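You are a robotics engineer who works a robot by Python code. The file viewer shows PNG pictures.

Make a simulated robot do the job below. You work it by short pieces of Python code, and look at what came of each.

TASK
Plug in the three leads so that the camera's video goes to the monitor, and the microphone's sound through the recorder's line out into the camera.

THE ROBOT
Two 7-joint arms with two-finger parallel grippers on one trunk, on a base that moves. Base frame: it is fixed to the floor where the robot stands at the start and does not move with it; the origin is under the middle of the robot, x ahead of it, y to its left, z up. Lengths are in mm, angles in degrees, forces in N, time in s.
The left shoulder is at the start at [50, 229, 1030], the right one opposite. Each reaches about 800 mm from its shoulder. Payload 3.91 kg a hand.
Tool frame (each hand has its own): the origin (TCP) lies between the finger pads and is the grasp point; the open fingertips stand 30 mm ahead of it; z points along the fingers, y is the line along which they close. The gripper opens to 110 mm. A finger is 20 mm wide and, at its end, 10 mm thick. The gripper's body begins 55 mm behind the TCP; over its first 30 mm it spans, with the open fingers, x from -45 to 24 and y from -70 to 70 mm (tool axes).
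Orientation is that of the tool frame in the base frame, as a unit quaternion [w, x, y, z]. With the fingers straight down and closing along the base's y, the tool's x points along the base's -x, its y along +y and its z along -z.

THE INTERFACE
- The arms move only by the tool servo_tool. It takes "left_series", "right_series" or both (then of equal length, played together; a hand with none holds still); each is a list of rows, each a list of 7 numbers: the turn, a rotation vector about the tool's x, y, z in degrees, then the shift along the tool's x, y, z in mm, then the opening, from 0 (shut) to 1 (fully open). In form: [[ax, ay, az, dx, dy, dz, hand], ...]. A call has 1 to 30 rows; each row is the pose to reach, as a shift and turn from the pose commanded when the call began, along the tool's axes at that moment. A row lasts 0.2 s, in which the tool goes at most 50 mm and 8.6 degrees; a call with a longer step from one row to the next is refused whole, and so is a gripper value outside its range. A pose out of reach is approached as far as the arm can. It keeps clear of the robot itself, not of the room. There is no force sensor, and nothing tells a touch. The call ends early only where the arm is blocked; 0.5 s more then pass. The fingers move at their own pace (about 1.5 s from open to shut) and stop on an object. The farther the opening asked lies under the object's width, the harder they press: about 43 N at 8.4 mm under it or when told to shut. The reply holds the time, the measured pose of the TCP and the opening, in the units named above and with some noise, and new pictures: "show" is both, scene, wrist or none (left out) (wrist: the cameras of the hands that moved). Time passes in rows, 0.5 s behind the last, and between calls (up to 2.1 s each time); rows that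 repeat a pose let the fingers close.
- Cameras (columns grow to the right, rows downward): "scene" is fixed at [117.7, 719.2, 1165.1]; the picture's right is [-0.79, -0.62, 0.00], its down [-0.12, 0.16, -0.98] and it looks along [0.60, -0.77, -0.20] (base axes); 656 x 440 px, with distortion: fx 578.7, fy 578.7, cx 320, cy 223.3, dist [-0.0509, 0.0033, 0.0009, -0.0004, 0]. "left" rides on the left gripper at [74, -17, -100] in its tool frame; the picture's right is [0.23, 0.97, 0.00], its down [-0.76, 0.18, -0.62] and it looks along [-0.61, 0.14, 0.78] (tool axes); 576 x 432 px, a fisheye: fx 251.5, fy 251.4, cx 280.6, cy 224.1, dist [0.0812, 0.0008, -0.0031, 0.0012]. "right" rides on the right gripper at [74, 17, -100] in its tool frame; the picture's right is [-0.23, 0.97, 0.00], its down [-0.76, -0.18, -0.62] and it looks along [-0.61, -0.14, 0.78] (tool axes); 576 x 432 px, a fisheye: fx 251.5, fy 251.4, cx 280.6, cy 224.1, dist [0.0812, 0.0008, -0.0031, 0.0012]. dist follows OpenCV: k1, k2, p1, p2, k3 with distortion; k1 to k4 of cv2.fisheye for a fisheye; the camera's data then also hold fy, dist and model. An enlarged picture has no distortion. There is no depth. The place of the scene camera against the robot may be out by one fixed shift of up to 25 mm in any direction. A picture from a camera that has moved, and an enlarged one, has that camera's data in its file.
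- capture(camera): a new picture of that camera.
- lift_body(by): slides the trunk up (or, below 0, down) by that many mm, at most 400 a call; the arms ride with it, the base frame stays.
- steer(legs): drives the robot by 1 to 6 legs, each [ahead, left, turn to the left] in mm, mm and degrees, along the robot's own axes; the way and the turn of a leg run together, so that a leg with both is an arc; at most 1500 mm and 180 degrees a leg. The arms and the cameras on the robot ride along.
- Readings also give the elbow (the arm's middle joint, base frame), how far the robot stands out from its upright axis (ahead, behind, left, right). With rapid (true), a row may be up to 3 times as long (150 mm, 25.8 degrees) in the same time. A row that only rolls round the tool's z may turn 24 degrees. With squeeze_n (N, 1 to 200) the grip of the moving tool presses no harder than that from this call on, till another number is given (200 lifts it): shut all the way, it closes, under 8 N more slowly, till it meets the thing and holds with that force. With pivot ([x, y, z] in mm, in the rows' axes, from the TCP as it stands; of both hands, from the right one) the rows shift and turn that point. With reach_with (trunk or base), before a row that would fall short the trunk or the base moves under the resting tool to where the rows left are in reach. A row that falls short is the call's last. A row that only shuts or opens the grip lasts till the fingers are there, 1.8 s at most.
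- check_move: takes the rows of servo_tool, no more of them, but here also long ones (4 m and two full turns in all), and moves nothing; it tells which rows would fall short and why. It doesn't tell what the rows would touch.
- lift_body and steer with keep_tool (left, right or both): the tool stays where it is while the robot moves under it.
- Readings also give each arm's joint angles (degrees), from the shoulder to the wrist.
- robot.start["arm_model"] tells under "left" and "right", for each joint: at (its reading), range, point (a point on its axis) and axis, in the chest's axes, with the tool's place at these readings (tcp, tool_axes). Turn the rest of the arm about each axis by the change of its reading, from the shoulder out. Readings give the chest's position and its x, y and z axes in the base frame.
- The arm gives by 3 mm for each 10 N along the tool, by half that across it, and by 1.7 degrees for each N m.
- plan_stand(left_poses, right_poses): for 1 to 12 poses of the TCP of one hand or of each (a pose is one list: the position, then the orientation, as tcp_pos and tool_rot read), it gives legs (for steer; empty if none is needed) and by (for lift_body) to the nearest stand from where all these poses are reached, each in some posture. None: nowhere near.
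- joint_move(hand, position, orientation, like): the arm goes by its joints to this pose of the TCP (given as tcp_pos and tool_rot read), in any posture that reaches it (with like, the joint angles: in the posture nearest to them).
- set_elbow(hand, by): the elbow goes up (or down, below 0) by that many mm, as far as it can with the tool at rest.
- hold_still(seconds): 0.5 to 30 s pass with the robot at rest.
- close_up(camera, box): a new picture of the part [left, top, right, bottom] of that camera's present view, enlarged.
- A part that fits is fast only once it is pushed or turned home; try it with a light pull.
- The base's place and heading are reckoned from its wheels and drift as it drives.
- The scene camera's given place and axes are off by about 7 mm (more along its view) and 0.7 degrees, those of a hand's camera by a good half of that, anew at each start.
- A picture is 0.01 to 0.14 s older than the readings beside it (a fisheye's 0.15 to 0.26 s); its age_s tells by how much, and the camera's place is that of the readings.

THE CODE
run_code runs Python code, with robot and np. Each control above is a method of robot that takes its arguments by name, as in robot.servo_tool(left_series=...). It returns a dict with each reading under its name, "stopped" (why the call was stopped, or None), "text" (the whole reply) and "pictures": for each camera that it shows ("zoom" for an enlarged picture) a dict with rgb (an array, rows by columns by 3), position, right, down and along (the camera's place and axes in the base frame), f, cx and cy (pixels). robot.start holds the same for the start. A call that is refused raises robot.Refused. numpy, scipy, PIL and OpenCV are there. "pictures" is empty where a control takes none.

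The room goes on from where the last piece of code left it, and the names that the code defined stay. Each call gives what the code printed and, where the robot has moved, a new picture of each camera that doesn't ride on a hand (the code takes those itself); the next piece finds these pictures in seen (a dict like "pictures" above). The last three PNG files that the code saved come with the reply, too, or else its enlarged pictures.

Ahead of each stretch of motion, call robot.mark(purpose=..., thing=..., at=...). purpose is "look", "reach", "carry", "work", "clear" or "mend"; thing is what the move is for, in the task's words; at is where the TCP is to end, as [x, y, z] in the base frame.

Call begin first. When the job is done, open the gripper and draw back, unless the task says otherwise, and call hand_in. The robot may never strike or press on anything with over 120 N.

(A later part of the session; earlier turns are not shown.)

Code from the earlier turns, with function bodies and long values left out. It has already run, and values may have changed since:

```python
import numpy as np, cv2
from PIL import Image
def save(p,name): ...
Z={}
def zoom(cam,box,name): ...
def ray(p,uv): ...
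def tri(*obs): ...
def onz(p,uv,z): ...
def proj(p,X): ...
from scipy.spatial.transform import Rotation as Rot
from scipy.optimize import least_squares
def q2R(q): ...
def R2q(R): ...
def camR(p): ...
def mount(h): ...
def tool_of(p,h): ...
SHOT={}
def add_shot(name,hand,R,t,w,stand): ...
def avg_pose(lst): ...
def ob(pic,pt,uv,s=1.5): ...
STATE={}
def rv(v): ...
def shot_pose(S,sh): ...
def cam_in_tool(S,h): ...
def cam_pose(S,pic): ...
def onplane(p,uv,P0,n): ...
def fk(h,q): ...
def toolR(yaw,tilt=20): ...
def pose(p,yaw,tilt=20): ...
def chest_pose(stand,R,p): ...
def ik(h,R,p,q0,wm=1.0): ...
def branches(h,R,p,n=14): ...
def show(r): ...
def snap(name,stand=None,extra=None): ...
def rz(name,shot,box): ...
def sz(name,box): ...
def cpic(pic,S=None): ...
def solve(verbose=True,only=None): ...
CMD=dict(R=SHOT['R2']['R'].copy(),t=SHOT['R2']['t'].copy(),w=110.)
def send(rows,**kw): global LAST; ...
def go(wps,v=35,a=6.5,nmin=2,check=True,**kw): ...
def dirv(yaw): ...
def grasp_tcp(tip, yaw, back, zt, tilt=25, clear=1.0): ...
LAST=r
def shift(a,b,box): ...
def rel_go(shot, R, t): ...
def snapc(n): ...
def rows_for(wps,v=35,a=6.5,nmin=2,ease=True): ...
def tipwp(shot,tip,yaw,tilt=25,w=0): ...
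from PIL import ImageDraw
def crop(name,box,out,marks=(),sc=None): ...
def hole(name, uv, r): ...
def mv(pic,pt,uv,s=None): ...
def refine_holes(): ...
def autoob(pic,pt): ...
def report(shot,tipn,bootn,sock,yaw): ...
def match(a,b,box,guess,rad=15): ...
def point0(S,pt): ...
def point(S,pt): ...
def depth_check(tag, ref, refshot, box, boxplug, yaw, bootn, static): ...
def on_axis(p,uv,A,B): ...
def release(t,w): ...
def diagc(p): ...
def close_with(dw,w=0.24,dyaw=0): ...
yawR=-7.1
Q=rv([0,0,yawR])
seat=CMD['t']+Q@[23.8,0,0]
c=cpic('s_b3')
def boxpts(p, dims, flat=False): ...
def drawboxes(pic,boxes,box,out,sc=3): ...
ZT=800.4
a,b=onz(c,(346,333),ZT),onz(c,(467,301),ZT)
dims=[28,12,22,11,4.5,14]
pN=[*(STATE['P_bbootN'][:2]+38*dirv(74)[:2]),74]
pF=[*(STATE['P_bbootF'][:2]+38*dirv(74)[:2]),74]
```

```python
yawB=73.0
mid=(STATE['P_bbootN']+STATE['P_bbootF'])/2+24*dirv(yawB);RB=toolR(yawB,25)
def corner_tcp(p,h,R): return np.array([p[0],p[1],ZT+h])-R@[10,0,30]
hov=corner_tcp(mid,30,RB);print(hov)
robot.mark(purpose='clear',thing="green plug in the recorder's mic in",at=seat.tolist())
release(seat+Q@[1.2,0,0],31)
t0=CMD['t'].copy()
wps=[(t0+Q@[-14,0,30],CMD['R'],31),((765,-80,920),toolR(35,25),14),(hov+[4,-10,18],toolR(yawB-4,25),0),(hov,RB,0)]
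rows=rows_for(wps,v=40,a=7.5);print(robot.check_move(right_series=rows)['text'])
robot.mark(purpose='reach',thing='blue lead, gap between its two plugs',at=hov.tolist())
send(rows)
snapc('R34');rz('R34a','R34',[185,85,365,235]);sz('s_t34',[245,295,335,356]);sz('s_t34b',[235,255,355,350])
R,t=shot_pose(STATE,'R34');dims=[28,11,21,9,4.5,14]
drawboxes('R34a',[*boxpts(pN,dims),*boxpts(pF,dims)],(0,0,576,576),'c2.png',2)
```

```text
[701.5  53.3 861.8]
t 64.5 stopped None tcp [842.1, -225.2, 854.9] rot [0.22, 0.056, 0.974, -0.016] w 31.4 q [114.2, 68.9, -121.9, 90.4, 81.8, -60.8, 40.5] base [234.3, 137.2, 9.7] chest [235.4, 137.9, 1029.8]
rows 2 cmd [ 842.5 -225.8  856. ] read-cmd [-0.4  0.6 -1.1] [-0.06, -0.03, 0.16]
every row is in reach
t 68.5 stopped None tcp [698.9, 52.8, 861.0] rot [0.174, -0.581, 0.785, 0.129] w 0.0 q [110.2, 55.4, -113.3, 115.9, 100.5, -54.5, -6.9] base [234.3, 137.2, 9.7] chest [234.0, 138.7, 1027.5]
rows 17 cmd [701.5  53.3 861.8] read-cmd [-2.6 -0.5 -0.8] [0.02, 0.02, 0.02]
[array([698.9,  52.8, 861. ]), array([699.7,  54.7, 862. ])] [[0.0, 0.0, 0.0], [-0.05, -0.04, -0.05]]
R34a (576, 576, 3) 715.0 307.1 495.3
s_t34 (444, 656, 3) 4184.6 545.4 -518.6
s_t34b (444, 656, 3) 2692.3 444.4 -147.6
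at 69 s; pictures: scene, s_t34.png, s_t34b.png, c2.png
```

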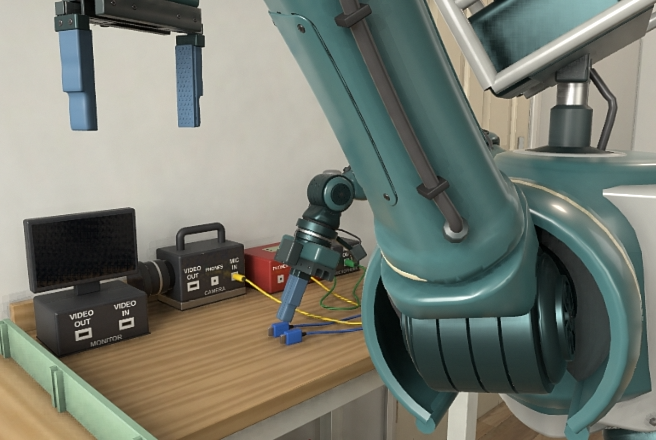

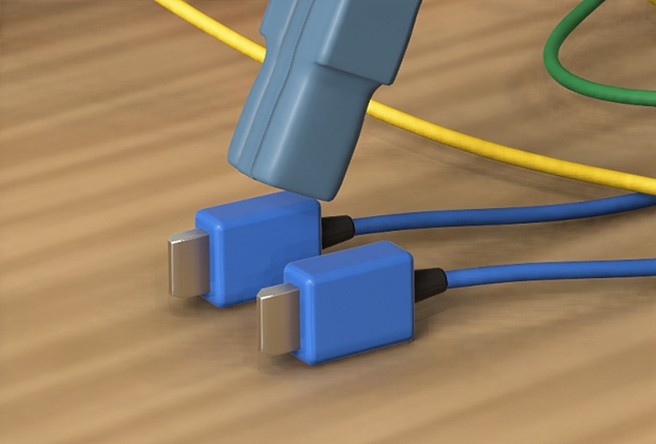

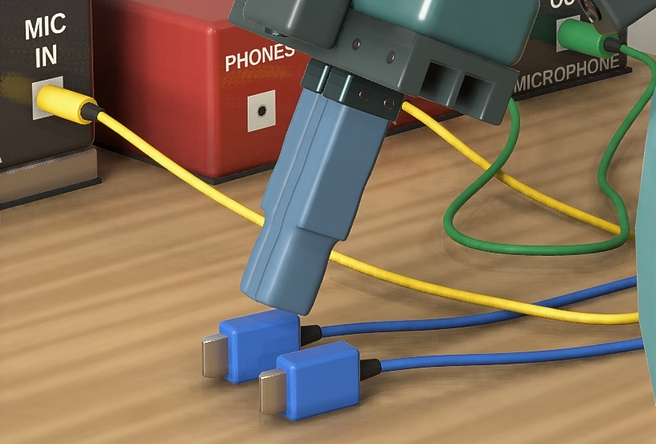

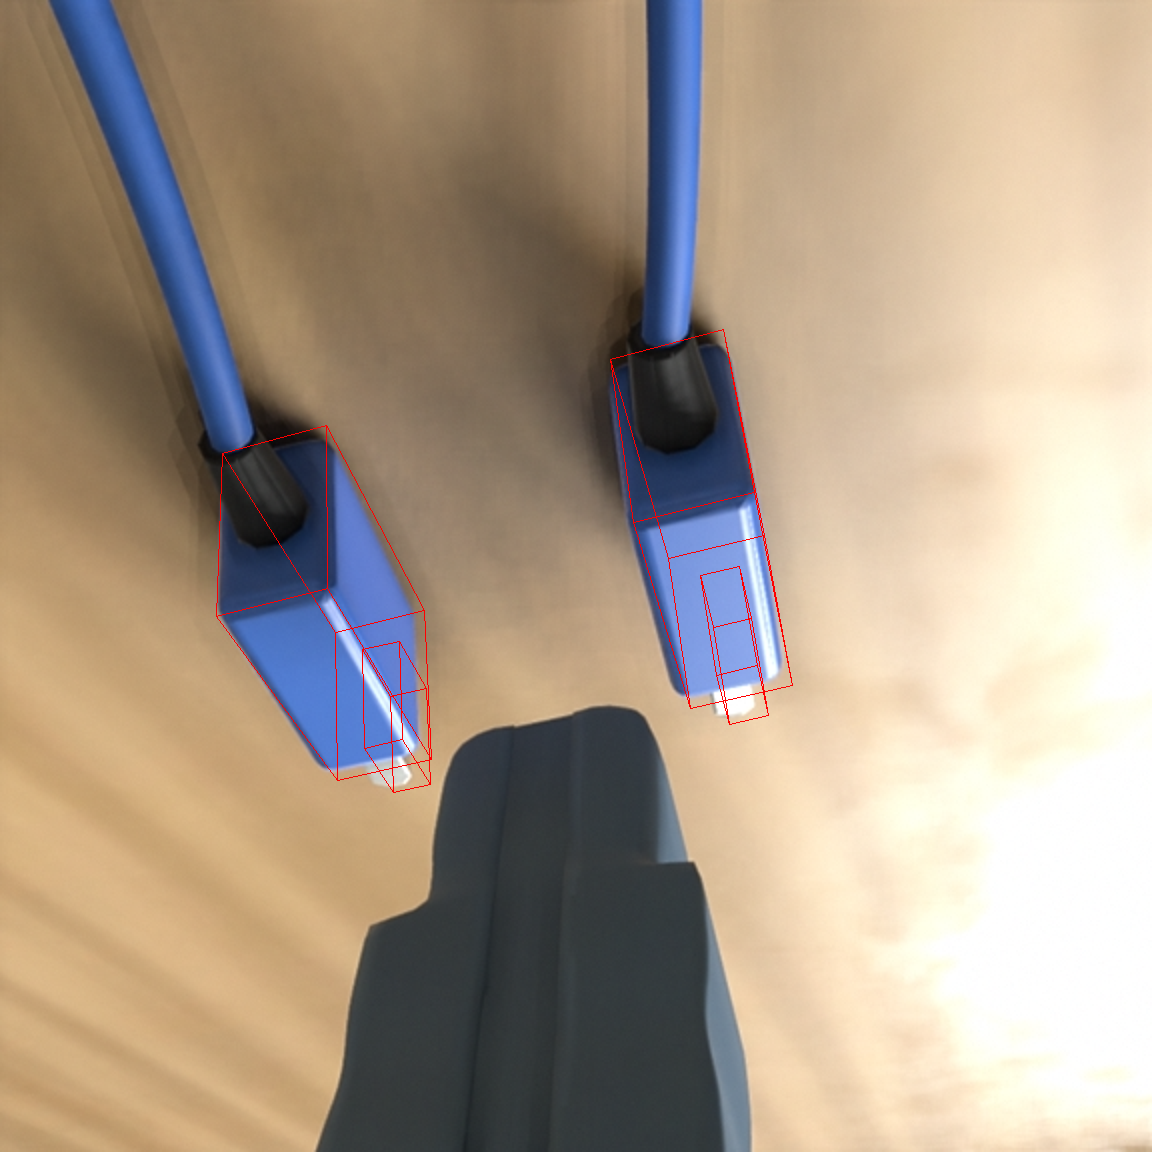

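```python
ob('R34a','bbootF',(116,221.5),3);ob('R34a','bbootN',(332.5,168.5),3)
ob('s_t34b',('F','R34',-1,1,'s'),(363.5,96),1);ob('s_t34b',('F','R34',1,1,'s'),(388,102.5),1)
SHOT['R34']['sig']=[2,2,2,.3,.3,.3]
solve(only=['shot_R34','bboot'])
R,t=shot_pose(STATE,'R34');mid=(STATE['P_bbootN']+STATE['P_bbootF'])/2+23.5*dirv(yawB);ztB=mid[2]-10.7
tgt=np.array([mid[0],mid[1],ztB+14])-RB@[10,0,30];dd=tgt-t;print(ztB,dd)
assert np.abs(dd[:2]).max()<5 and -20<dd[2]<-12
t0=CMD['t'].copy();Rc=CMD['R']
robot.mark(purpose='work',thing='blue plugs, tip both over to lie flat',at=(t0+dd).tolist())
def row(dw,w): return [0,0,0,*map(float,Rc.T@np.array(dw,float)),w/110]
rows=[row(dd*[1,1,.25],0),row(dd*[1,1,.7],0),row(dd,0),row(dd,7),row(dd+[0,0,.8],14),row(dd+[0,0,1.8],22),row(dd+[0,0,2.6],31),row(dd+[0,0,3],40)]
send(rows)
snapc('R35');rz('R35a','R35',[165,95,385,255]);sz('s_t35',[245,295,335,356])
```

```text
shot_R34 [0.74, -0.23, 0.29, -0.12, 0.16, 0.0] +- [0.68, 0.73, 0.5, 0.3, 0.25, 0.29]
P_bbootF [714.34, 27.85, 811.62] +- [0.68, 0.67, 0.7]
P_bbootN [676.57, 39.84, 811.54] +- [0.68, 0.7, 0.71]
rms 0.4525860921890211 cost 58.46679576829732
800.8792928925463 [  1.2  -0.7 -15.5]
t 70.9 stopped None tcp [700.9, 52.4, 848.2] rot [0.175, -0.58, 0.785, 0.128] w 39.6 q [108.5, 55.3, -113.7, 115.7, 98.8, -53.2, -6.8] base [234.3, 137.2, 9.7] chest [234.0, 138.7, 1027.5]
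rows 8 cmd [702.7  52.6 849.3] read-cmd [-1.8 -0.2 -1.1] [0.01, -0.13, -0.11]
[array([700.9,  52.4, 848.2]), array([701.5,  53.7, 849.3])] [[0.0, 0.0, 0.0], [-0.06, 0.13, 0.13]]
R35a (576, 576, 3) 581.4 304.1 419.8
s_t35 (444, 656, 3) 4184.6 545.4 -518.6
at 71 s; pictures: scene, R35.png, R35a.png, s_t35.png
```

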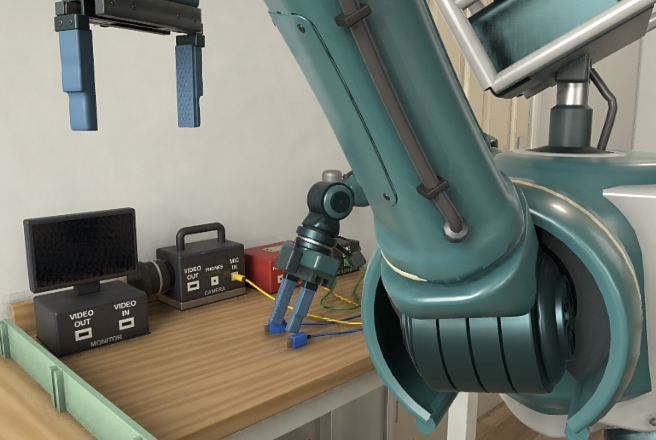

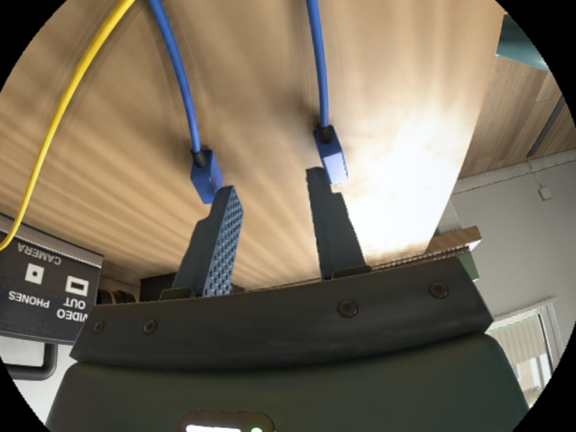

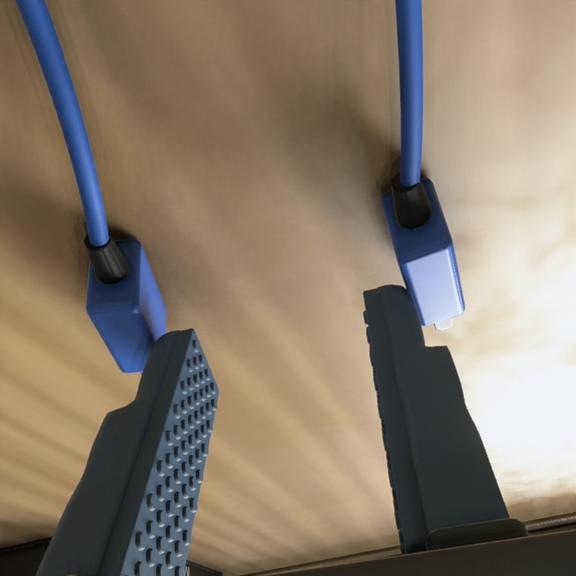

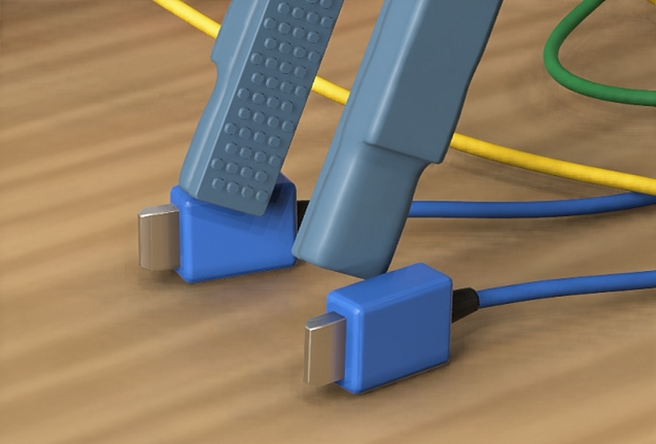

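```python
rz('R35b','R35',[305,115,365,195]);rz('R35c','R35',[175,135,235,215]);sz('s_t35b',[258,312,318,353])
c=cpic('s_t35')
for nm,top,bot in [('N',(346,312),(343,381)),('F',(179,208),(180,270))]:
    pass
crop('s_t35b',(30,60,600,420),'c1.png',sc=2)
```

```text
R35b (576, 576, 3) 1627.4 -87.4 765.0
R35c (576, 576, 3) 1658.5 817.0 636.4
s_t35b (444, 656, 3) 6233.4 673.2 -956.7
at 71 s; pictures: R35c.png, s_t35b.png, c1.png
```

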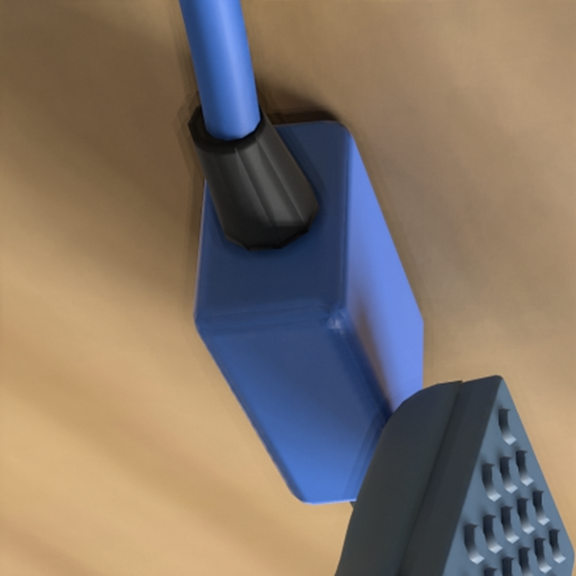

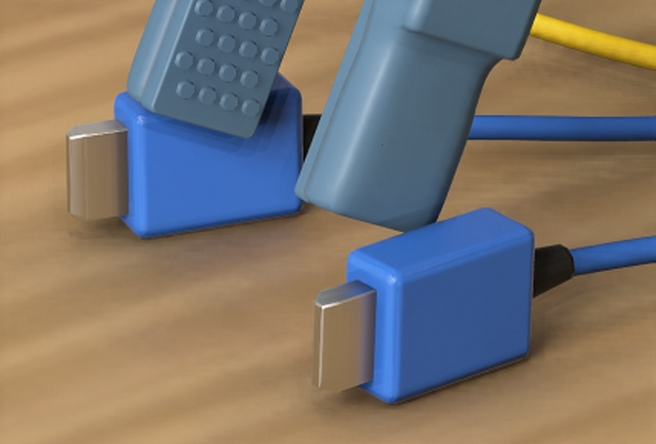

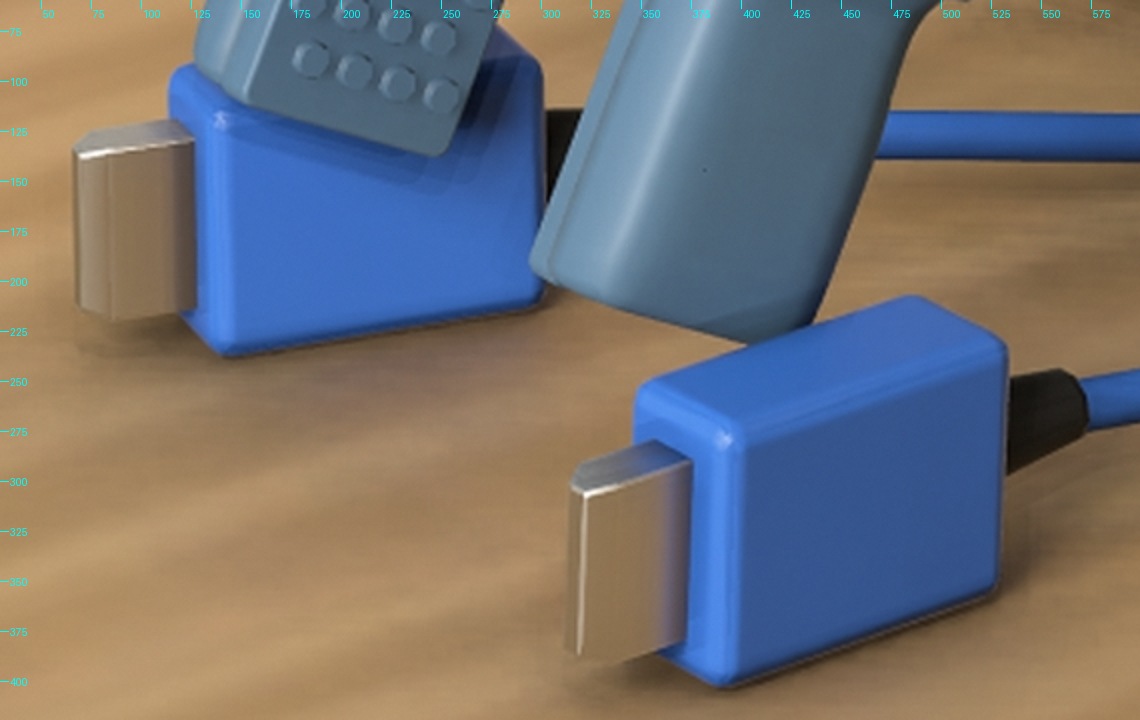

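```python
Rc=CMD['R']
send([row([0,0,1.5],45),row([0,0,2.7],52),row([0,0,3.3],59),row([0,0,3.3],66)])
snapc('R36');rz('R36a','R36',[145,95,405,255]);sz('s_t36',[245,295,335,356])
```

```text
t 71.8 stopped None tcp [701.2, 54.6, 852.4] rot [0.175, -0.58, 0.785, 0.128] w 65.9 q [108.7, 55.3, -113.4, 115.6, 99.1, -53.6, -6.8] base [234.3, 137.2, 9.7] chest [234.0, 138.7, 1027.5]
rows 4 cmd [702.7  52.6 852.6] read-cmd [-1.5  2.  -0.2] [0.01, -0.13, -0.11]
[array([701.2,  54.6, 852.4]), array([701.5,  53.4, 851.6])] [[0.0, 0.0, 0.0], [-0.08, 0.08, 0.08]]
R36a (576, 576, 3) 481.0 302.2 399.8
s_t36 (444, 656, 3) 4184.6 545.4 -518.6
at 72 s; pictures: scene, R36.png, R36a.png, s_t36.png
```

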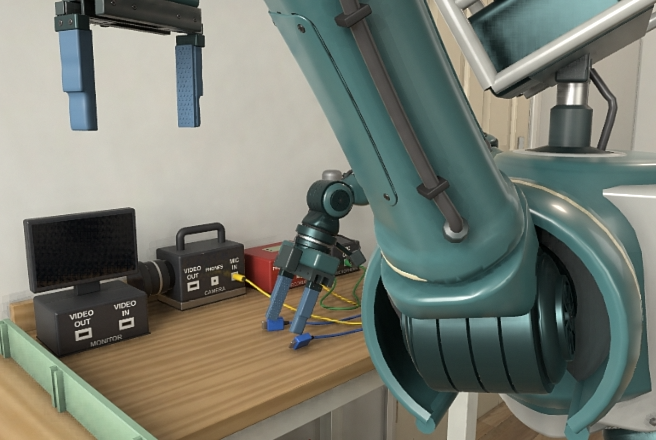

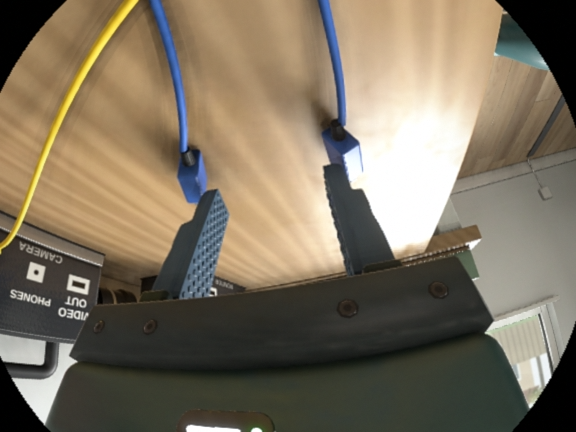

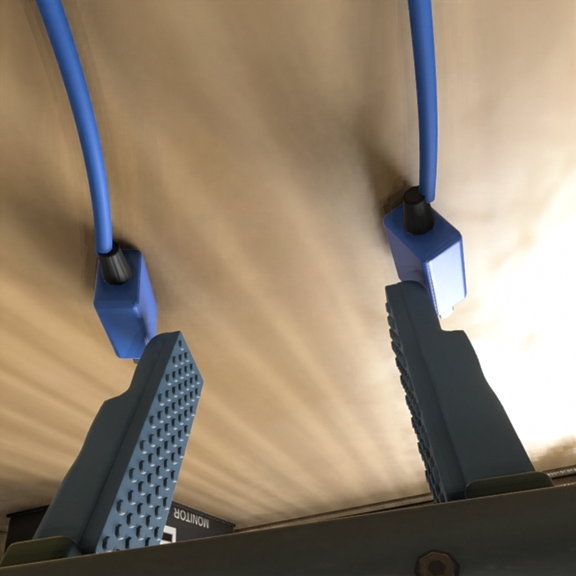

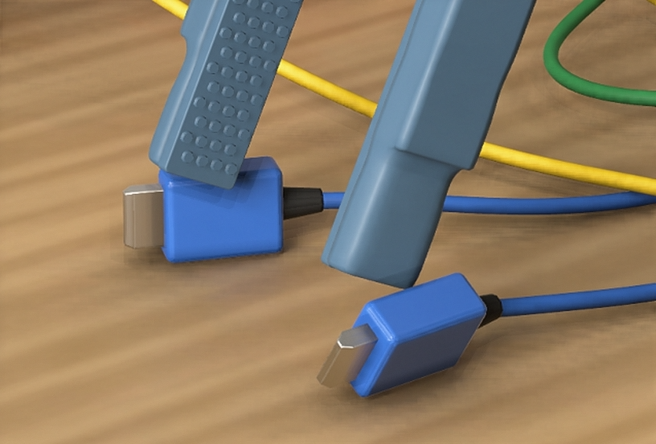

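```python
sz('s_t36b',[255,312,321,357]);rz('R36b','R36',[310,110,380,195]);rz('R36c','R36',[160,135,230,220])
```

```text
s_t36b (444, 656, 3) 5679.6 642.9 -871.7
R36b (576, 576, 3) 1502.5 -127.8 751.2
R36c (576, 576, 3) 1542.6 851.7 601.4
at 72 s; pictures: s_t36b.png, R36b.png, R36c.png
```

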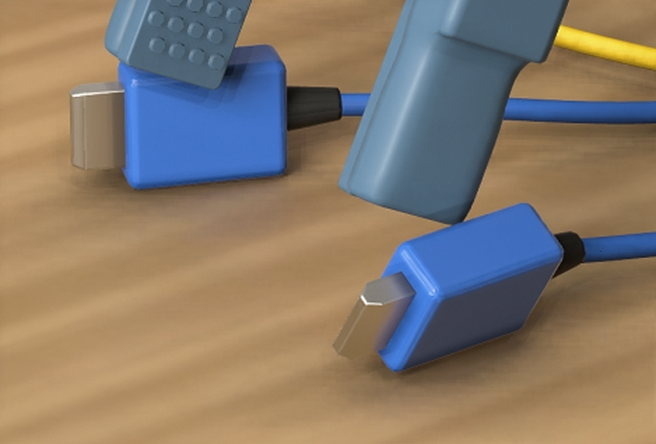

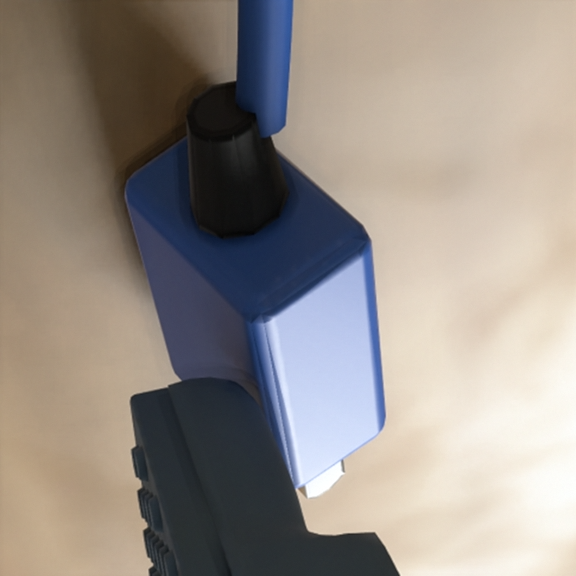

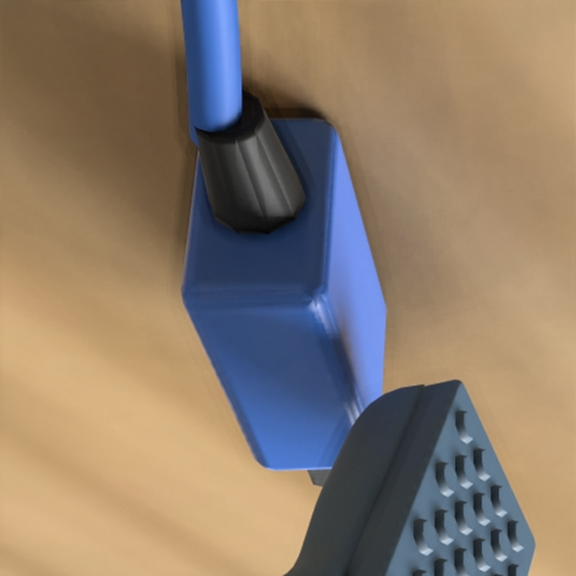

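```python
STATE['shot_R36']=np.r_[shot_pose(STATE,'R34')[1]-SHOT['R34']['cmd'][1]+CMD['t']-SHOT['R36']['t'],0,0,0]
DIM=np.array([28,11,21.])
def plugR(p): return rv([0,0,p[3]])@rv([0,-p[4],0])@rv([p[5],0,0])   # yaw, pitch up, roll (+ = top to the right)
def plugpt(p,l): return p[:3]+plugR(p)@np.array(l,float)      # origin: centre of the shoulder; x along the plug, y thickness, z width
def corner(f,sy,sz,r=.6): return [-r if f else -DIM[0]+r,sy*(DIM[1]/2-r),sz*(DIM[2]/2-r)]
def fitplug(obs,p0,ground=True):
    cs={o[0]:cpic(o[0]) for o in obs}
    def res(p):
        r=[(proj(cs[pic],plugpt(p,l))-uv)/s for pic,l,uv,s in obs]
        if ground: r.append([(min(plugpt(p,corner(f,a,b,1.2))[2] for f in(0,1) for a in(-1,1) for b in(-1,1))-1.2-ZT)/.5])
        return np.concatenate(r)
    o=least_squares(res,np.array(p0,float));print('fit',o.x.round(1).tolist(),'res',o.fun.round(1).tolist());return o.x
def plugboxes(p): return [[plugpt(p,[x,y,z]) for x in(0,-DIM[0]) for y in(-DIM[1]/2,DIM[1]/2) for z in(-DIM[2]/2,DIM[2]/2)],[plugpt(p,[x,y,z]) for x in(0,9) for y in(-2.25,2.25) for z in(-7,7)]]
ZT=800.8
fN=fitplug([('R36b',corner(0,-1,-1),(127,187),4),('R36b',corner(0,-1,1),(254,318),4),('R36b',corner(0,1,1),(367,239),4),('R36b',corner(1,1,1),(382,428),4),('R36b',corner(1,-1,-1),(178,378),6),
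  ('s_t36b',corner(1,1,1),(437,294),2),('s_t36b',corner(1,-1,1),(402,250),2),('s_t36b',corner(1,1,-1),(399,371),2),('s_t36b',corner(0,1,1),(561,246),2),('s_t36b',corner(0,-1,1),(526,206),2),('s_t36b',corner(0,1,-1),(520,328),2)],[660,85,812,85,0,-25])
fF=fitplug([('R36c',corner(0,1,-1),(330,122),4),('R36c',corner(0,1,1),(316,299),4),('R36c',corner(0,-1,1),(186,296),4),('R36c',corner(1,-1,1),(264,465),4),
  ('s_t36b',corner(1,1,-1),(134,187),2),('s_t36b',corner(0,1,-1),(284,174),2),('s_t36b',corner(0,1,1),(284,64),2),('s_t36b',corner(0,-1,1),(270,47),2)],[750,55,812,60,0,15])
drawboxes('s_t36b',plugboxes(fN)+plugboxes(fF),(40,20,620,400),'c1.png',2)
R,t=shot_pose(STATE,'R36');print('finger corners',t+R@[10,43,30],t+R@[10,-43,30])
```

```text
fit [662.6, 85.3, 812.1, 83.1, -0.9, -27.9] res [-1.0, -0.8, 4.6, -4.1, 0.4, -4.6, 3.6, -4.8, 1.2, -2.4, -2.2, -2.9, -3.7, -2.3, -2.2, 2.9, -2.1, -3.1, -3.7, -3.9, -0.9, -0.5, -0.3]
fit [752.9, 51.1, 811.8, 54.6, 0.4, 1.6] res [0.1, 0.3, -1.4, -0.0, 0.7, 0.4, -0.3, 1.2, -1.0, 1.4, 0.8, 0.5, 0.2, 0.0, 1.0, -0.1, 0.4]
finger corners [661.3  68.9 821.1] [743.5  43.7 821.2]
at 72 s; pictures: c1.png
```

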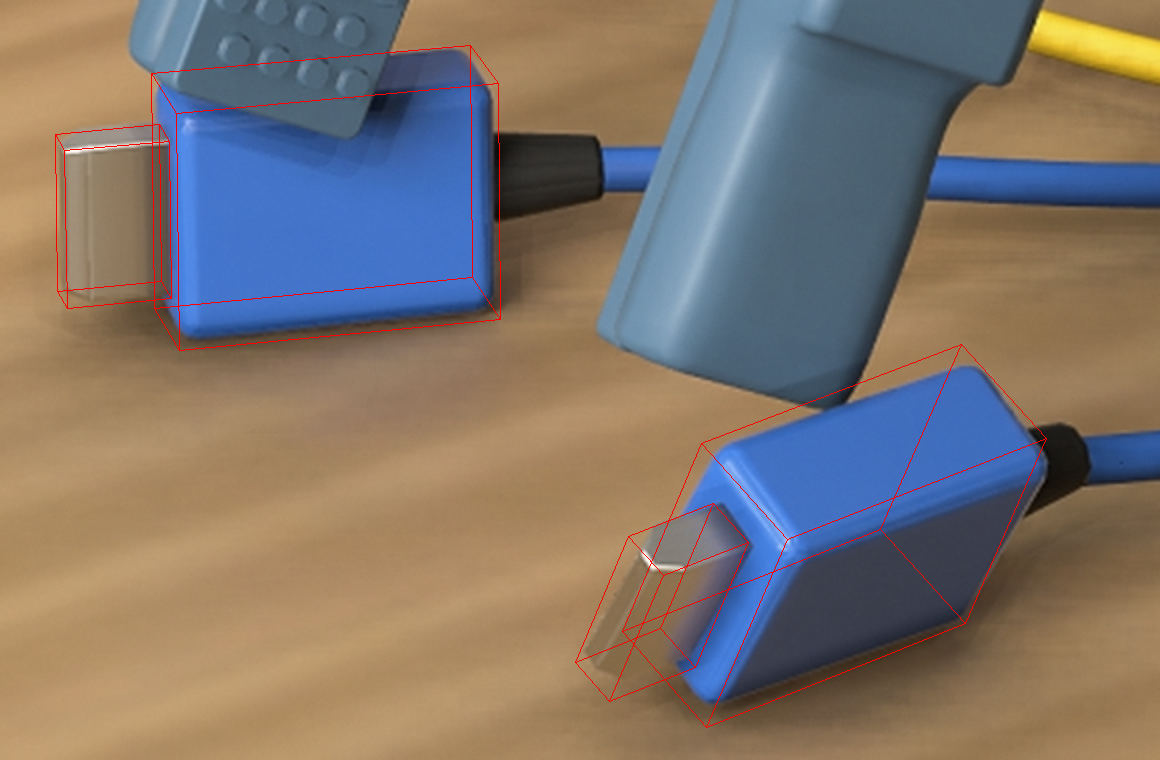

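```python
offB=CMD['t']-shot_pose(STATE,'R36')[1];print(offB)
yF=fF[3];RF=toolR(yF,25);cF=fF[:3]-17*dirv(yF)
gF=corner_tcp(cF,11.5,RF)
t0=CMD['t'].copy();left=np.cross([0,0,1],dirv(yawB))
wps=[(t0+left*7+[0,0,-1],CMD['R'],66),(t0+left*5+[0,0,9],CMD['R'],58),(gF+offB+[-4,2,19],toolR(yF+3,25),30),(gF+offB,RF,27)]
rows=rows_for(wps,v=14,a=6)
# test the later roll as well
piv=np.r_[fF[:2],ZT]-5.5*np.cross([0,0,1],dirv(yF))
def rolled(R,t,ang,lift,piv,yaw):
    Qr=rv(dirv(yaw)*ang);return Qr@R,piv+Qr@(t-piv)+[0,0,lift]
Rr,tr=rolled(RF,gF,52,3.5,piv,yF)
def rowto(R,t,w): return [*map(float,np.degrees(Rot.from_matrix(CMD['R'].T@R).as_rotvec())),*map(float,CMD['R'].T@(t-CMD['t'])),w]
print(robot.check_move(right_series=rows+[rowto(Rr,tr+offB,0.1)])['text'])
print(ik('right',*chest_pose((234,138,9.7,0),Rr,tr),np.array(LAST['right_joint angles'])))
for nm,l in [('finger outer',(10,-16,30)),('finger outer open',(10,-19.5,30)),('rail',(24,-52,-55)),('camera',(74,22,-100)),('wrist',(0,0,-190)),('box',(-45,-20,-60))]: print(nm,tr+Rr@l-[0,0,ZT])
```

```text
[ 1.4 -0.3  0. ]
every row is in reach
(array([ 66.9,  47.9, -67.5,  70.1, 130. , -85.5, -16. ]), np.float64(0.0049052347887882765), np.float64(29.491794948195604), array([ 256.9, -446.5,  -79.9]))
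finger outer [760.2  25.1   2.3]
finger outer open [762.   23.8  -0.5]
rail [795.8 -59.9  17.7]
camera [734.  -94.9  88.1]
wrist [ 834.3 -130.6  140.3]
box [836.4 -14.6  63.7]
at 72 s; pictures: scene
```

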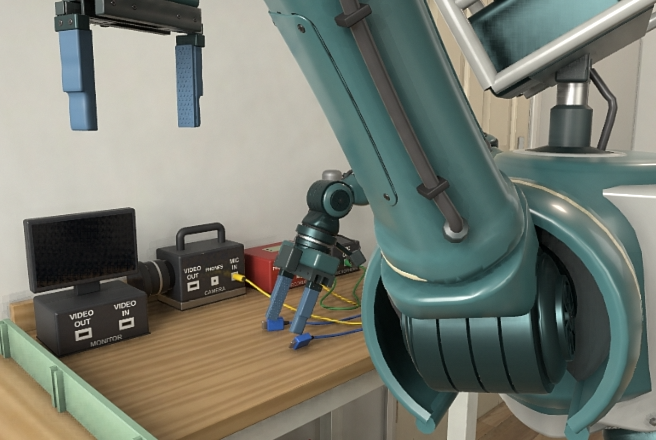

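```python
robot.mark(purpose='work',thing='near blue plug, tip it over',at=(t0+left*7).tolist())
send(rows_for(wps[:1],v=5,nmin=2,ease=False))
robot.mark(purpose='reach',thing='far blue plug, to roll it flat',at=(gF+offB).tolist())
go(wps[1:],v=14,a=6)
snapc('R37');rz('R37a','R37',[205,110,365,260]);sz('s_t37',[245,295,335,356]);sz('s_t37b',[225,250,345,360])
```

```text
t 72.5 stopped None tcp [694.7, 55.4, 850.6] rot [0.174, -0.58, 0.785, 0.129] w 65.9 q [108.8, 55.5, -113.5, 117.0, 98.2, -53.3, -5.2] base [234.3, 137.2, 9.7] chest [234.0, 138.7, 1027.5]
rows 2 cmd [696.   54.6 851.6] read-cmd [-1.3  0.8 -1. ] [0.04, 0.03, -0.07]
t 74.7 stopped None tcp [742.0, 33.7, 841.2] rot [0.192, -0.446, 0.868, 0.101] w 26.7 q [109.2, 54.3, -116.4, 111.5, 91.9, -51.6, 11.4] base [234.3, 137.2, 9.7] chest [236.6, 139.0, 1026.5]
rows 8 cmd [742.4  34.  843.7] read-cmd [-0.4 -0.3 -2.5] [0.19, 0.15, -0.14]
[array([742. ,  33.7, 841.2]), array([743.4,  35. , 841.4])] [[0.0, 0.0, 0.0], [-0.07, 0.09, 0.01]]
R37a (576, 576, 3) 834.4 271.0 432.1
s_t37 (444, 656, 3) 4184.6 545.4 -518.6
s_t37b (444, 656, 3) 2323.7 469.0 -107.2
at 75 s; pictures: scene, R37a.png, s_t37.png, s_t37b.png
```

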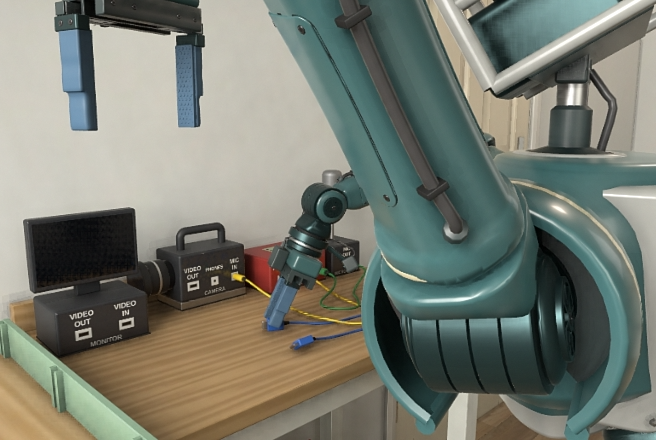

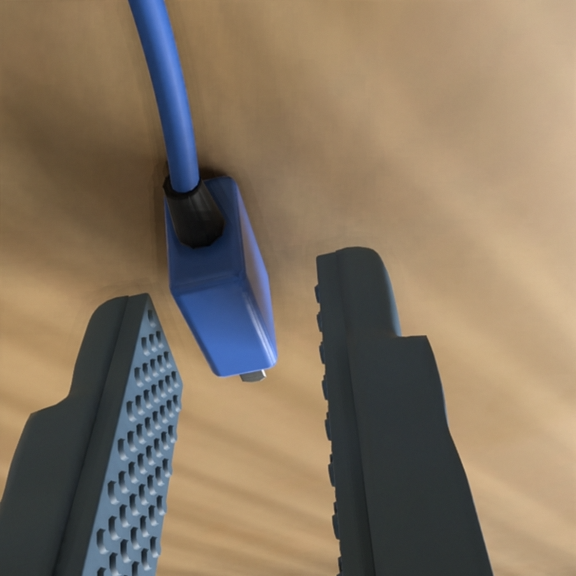

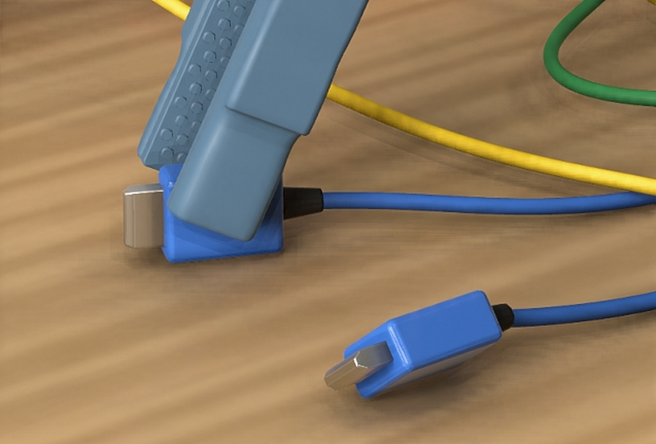

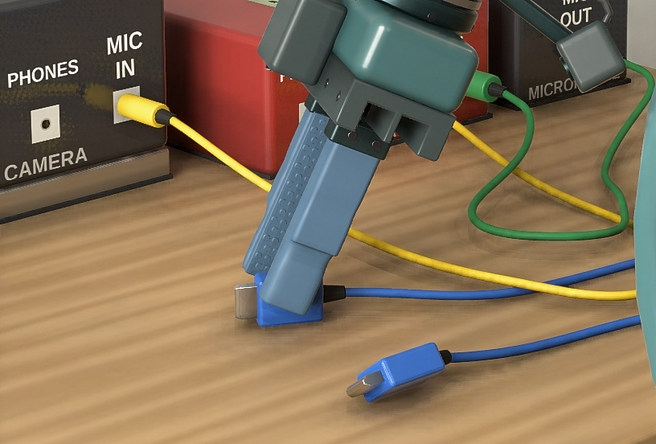

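```python
def fit_shot(shot,obs,extra=()):
    # refit only this shot's pose. obs: (pic, world point, uv, sigma); extra: (pic, feature tuple, uv, sigma)
    def res(d):
        S=dict(STATE);S['shot_'+shot]=d;r=[d/np.array([2,2,2,.3,.3,.3])]
        for pic,X,uv,s in obs: r.append((proj(cpic(pic,S),X)-uv)/s)
        for pic,pt,uv,s in extra: r.append((proj(cpic(pic,S),point(S,pt))-uv)/s)
        return np.concatenate(r)
    o=least_squares(res,np.zeros(6));STATE['shot_'+shot]=o.x;print('shot',shot,o.x.round(2).tolist(),'res',o.fun[6:].round(1).tolist())
fit_shot('R37',[('R37a',plugpt(fF,corner(0,1,-1)),(231,179),3),('R37a',plugpt(fF,corner(0,1,1)),(243,278),3),('R37a',plugpt(fF,corner(0,-1,1)),(172,292),3),('R37a',plugpt(fF,corner(1,-1,1)),(219,374),3),('R37a',plugpt(fF,corner(1,1,1)),(275,362),3)],
  [('s_t37b',('F','R37',-1,1,'s'),(350,137),1.5),('s_t37b',('F','R37',1,1,'s'),(372,146),1.5),('s_t37',('F','R37',-1,-1),(160,169),3)])
R,t=shot_pose(STATE,'R37');print('to go',gF-t,'corner height',(t+R@[10,0,30])[2]-ZT)
crop('s_t37b',(320,110,400,170),'c1.png',[proj(cpic('s_t37b'),point(STATE,('F','R37',a,1,'s'))) for a in(-1,1)])
```

```text
shot R37 [-1.94, 1.77, 1.3, -0.33, 0.09, -0.28] res [-0.0, -0.7, -1.9, 0.2, 0.5, -0.3, 1.1, 1.7, 0.5, 2.5, 1.0, -1.3, 2.4, -1.3, -6.1, -0.7]
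to go [ 0.2 -1.8  1.1] corner height 10.350749975097301
at 75 s; pictures: c1.png
```

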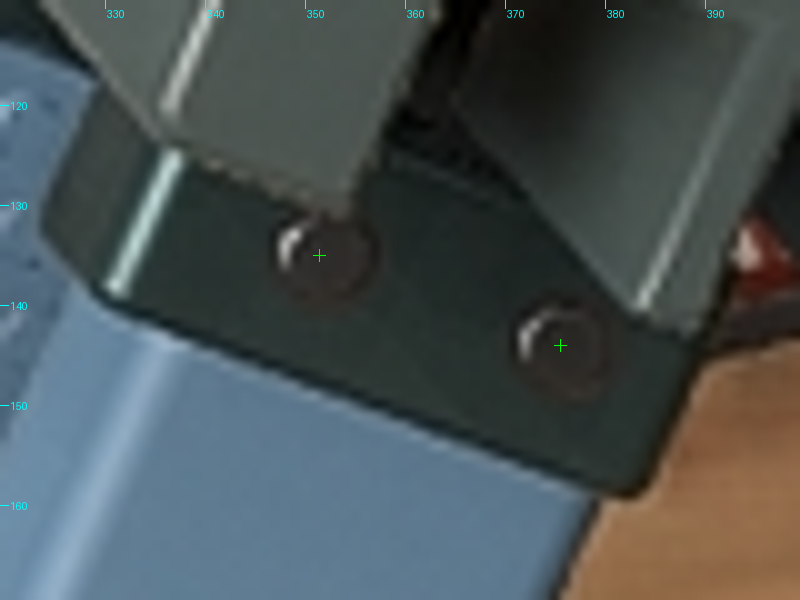

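```python
close_with([1,-1.8,1.2],0.19)
snapc('R38');rz('R38a','R38',[205,110,365,260]);sz('s_t38',[245,295,335,356])
```

```text
t 75.7 stopped None tcp [743.9, 32.5, 842.1] rot [0.192, -0.447, 0.868, 0.1] w 10.3 q [109.2, 54.6, -116.2, 111.2, 92.4, -51.8, 10.6] base [234.3, 137.2, 9.7] chest [236.6, 139.0, 1026.5]
rows 3 cmd [743.4  32.2 844.9] read-cmd [ 0.5  0.3 -2.8] [0.07, 0.09, -0.06]
[array([743.9,  32.5, 842.1]), array([744.9,  32.2, 843.2])] [[0.0, 0.0, 0.0], [-0.1, 0.08, -0.03]]
R38a (576, 576, 3) 834.4 271.0 432.1
s_t38 (444, 656, 3) 4184.6 545.4 -518.6
at 76 s; pictures: scene, R38.png, R38a.png, s_t38.png
```

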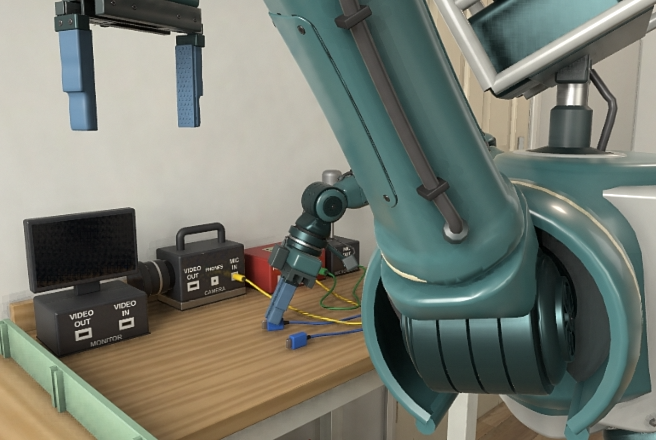

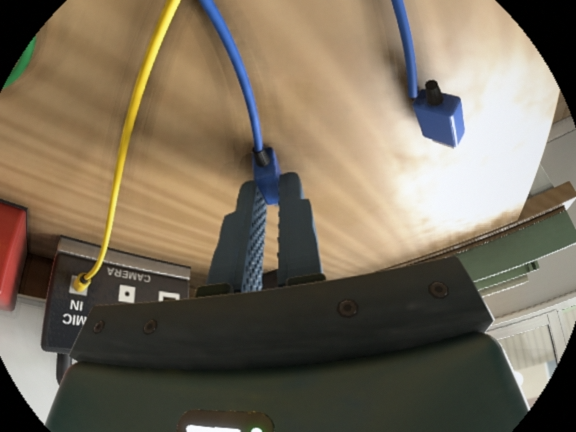

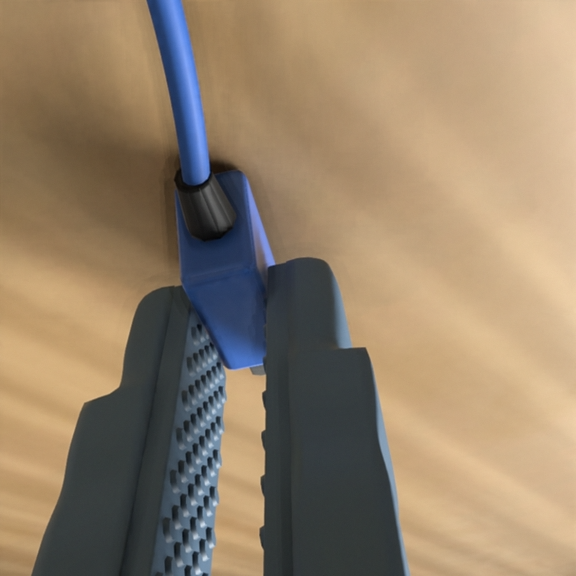

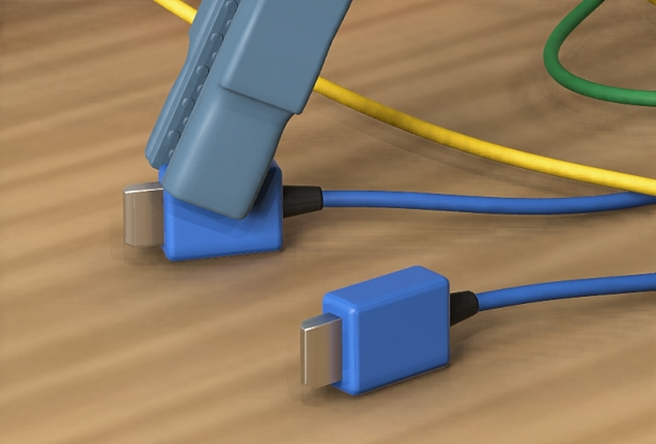

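```python
fit_shot('R38',[('R38a',plugpt(fF,corner(0,1,-1)),(243,172),3),('R38a',plugpt(fF,corner(0,1,1)),(253,265),3),('R38a',plugpt(fF,corner(0,-1,1)),(183,279),3)])
R,t=shot_pose(STATE,'R38');offB=CMD['t']-t;Rg,tg=CMD['R'].copy(),t.copy();print(offB,'corner height',(t+R@[10,0,30])[2]-ZT)
piv=np.r_[fF[:2],ZT]-5.5*np.cross([0,0,1],dirv(yF))
ANG=44
Rr,tr=rolled(Rg,tg,ANG,1.5,piv,yF)
for nm,l in [('finger outer',(10,-16,30)),('rail',(24,-52,-55)),('camera',(74,22,-100)),('wrist',(0,0,-190)),('box',(-45,-20,-60))]: print(nm,tr+Rr@l-[0,0,ZT])
wps=[]
for a,l in [(11,1.5),(22,2),(33,2),(ANG,1.5)]:
    Ra,ta=rolled(Rg,tg,a,l,piv,yF);wps.append((ta+offB,Ra,0))
robot.mark(purpose='work',thing='far blue plug, roll it over to lie flat',at=wps[-1][0].tolist())
go(wps,v=20,a=7.5)
snapc('R39');rz('R39a','R39',[205,110,365,260]);sz('s_t39',[245,295,335,356])
```

```text
shot R38 [-2.16, 2.39, 1.5, -0.03, 0.07, 0.01] res [0.0, -1.5, -0.8, 1.0, 1.2, 0.5]
[ 1.2 -2.5  0.8] corner height 11.913410631735815
finger outer [761.6  25.4   2.2]
rail [794.8 -57.8  28.4]
camera [725.2 -87.3  93.9]
wrist [ 818.8 -118.2  159.8]
box [830.1  -8.8  74.9]
t 77.8 stopped None tcp [768.8, 13.6, 837.5] rot [0.012, -0.343, 0.842, 0.417] w 10.3 q [89.0, 51.8, -101.6, 76.7, 143.1, -71.6, -24.2] base [234.3, 137.2, 9.7] chest [233.6, 139.0, 1030.2]
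rows 8 cmd [769.1  14.  837.6] read-cmd [-0.3 -0.4 -0.1] [0.03, -0.13, -0.08]
[array([768.8,  13.6, 837.5]), array([769.9,  15.2, 837.1])] [[0.0, 0.0, 0.0], [-0.05, -0.0, 0.15]]
R39a (576, 576, 3) 834.4 271.0 432.1
s_t39 (444, 656, 3) 4184.6 545.4 -518.6
at 78 s; pictures: scene, R39.png, R39a.png, s_t39.png
```

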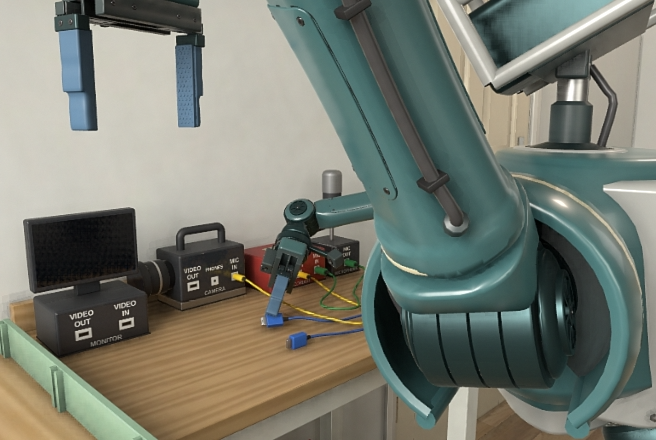

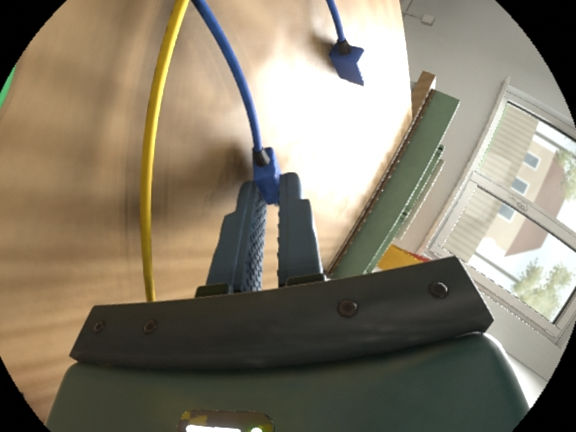

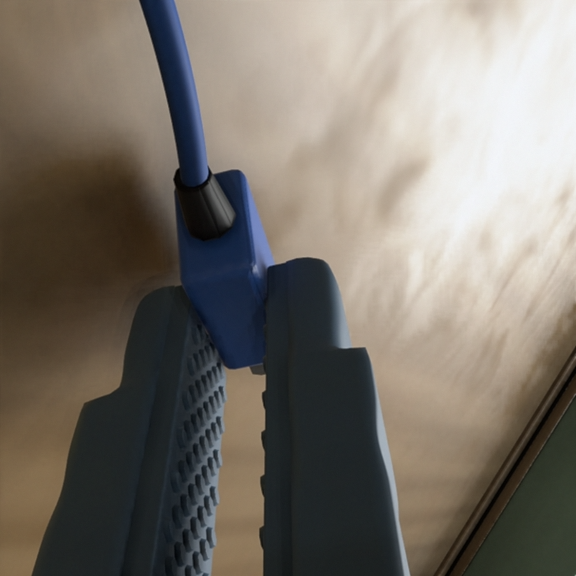

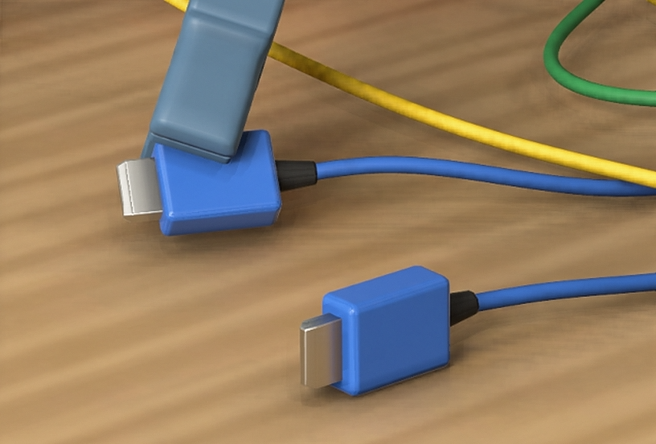

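```python
rightv=-np.cross([0,0,1],dirv(yF))
Uw=tg+Rg@[10,10.3/2+.7,30];along=(Uw-piv)@dirv(yF);s0=(Uw-piv)@rightv;h0=Uw[2]-ZT;print(along,s0,h0)
def Upose(th,phi,w,lift):
    a=np.radians(th);U=piv+along*dirv(yF)+rightv*(-11*np.cos(a)+h0*np.sin(a))+[0,0,11*np.sin(a)+h0*np.cos(a)+lift]
    Ra=rv(dirv(yF)*phi)@Rg;ta=U-Ra@[10,w/2+.7,30];print(th,phi,w,'outer lower edge',round((ta+Ra@[10,-w/2-10.7,30])[2]-ZT,1));return Ra,ta+offB
seq=[(45,38,14.5,2),(47,30,18,1.5),(52,22,22,1),(58,14,26,.8),(66,7,30,.6),(74,2,30,.6),(81,0,30,.6),(86,0,30,.6),(87,0,30,.6)]
rows=[[0,0,0,0,0,0,14/110]]+[rowto(*Upose(*s),s[2]/110) for s in seq]
send(rows)
snapc('R40');rz('R40a','R40',[205,110,365,260]);sz('s_t40',[245,295,335,356]);sz('s_t40b',[225,250,345,360])
```

```text
-15.930112607974154 -10.570691243013847 11.921400865639498
45 38 14.5 outer lower edge 2.3
47 30 18 outer lower edge 3.0
52 22 22 outer lower edge 4.5
58 14 26 outer lower edge 7.4
66 7 30 outer lower edge 10.5
74 2 30 outer lower edge 13.0
81 0 30 outer lower edge 13.3
86 0 30 outer lower edge 12.4
87 0 30 outer lower edge 12.2
t 80.0 stopped None tcp [768.7, 13.9, 844.5] rot [0.191, -0.448, 0.868, 0.099] w 30.2 q [109.9, 54.6, -117.6, 105.6, 97.0, -51.5, 3.0] base [234.3, 137.2, 9.7] chest [233.9, 138.7, 1027.4]
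rows 10 cmd [769.3  13.8 845.2] read-cmd [-0.6  0.1 -0.7] [-0.11, 0.13, 0.02]
[array([768.7,  13.9, 844.5]), array([769.5,  14.7, 845. ])] [[0.0, 0.0, 0.0], [-0.06, -0.16, 0.04]]
R40a (576, 576, 3) 834.4 271.0 432.1
s_t40 (444, 656, 3) 4184.6 545.4 -518.6
s_t40b (444, 656, 3) 2323.7 469.0 -107.2
at 80 s; pictures: scene, R40a.png, s_t40.png, s_t40b.png
```

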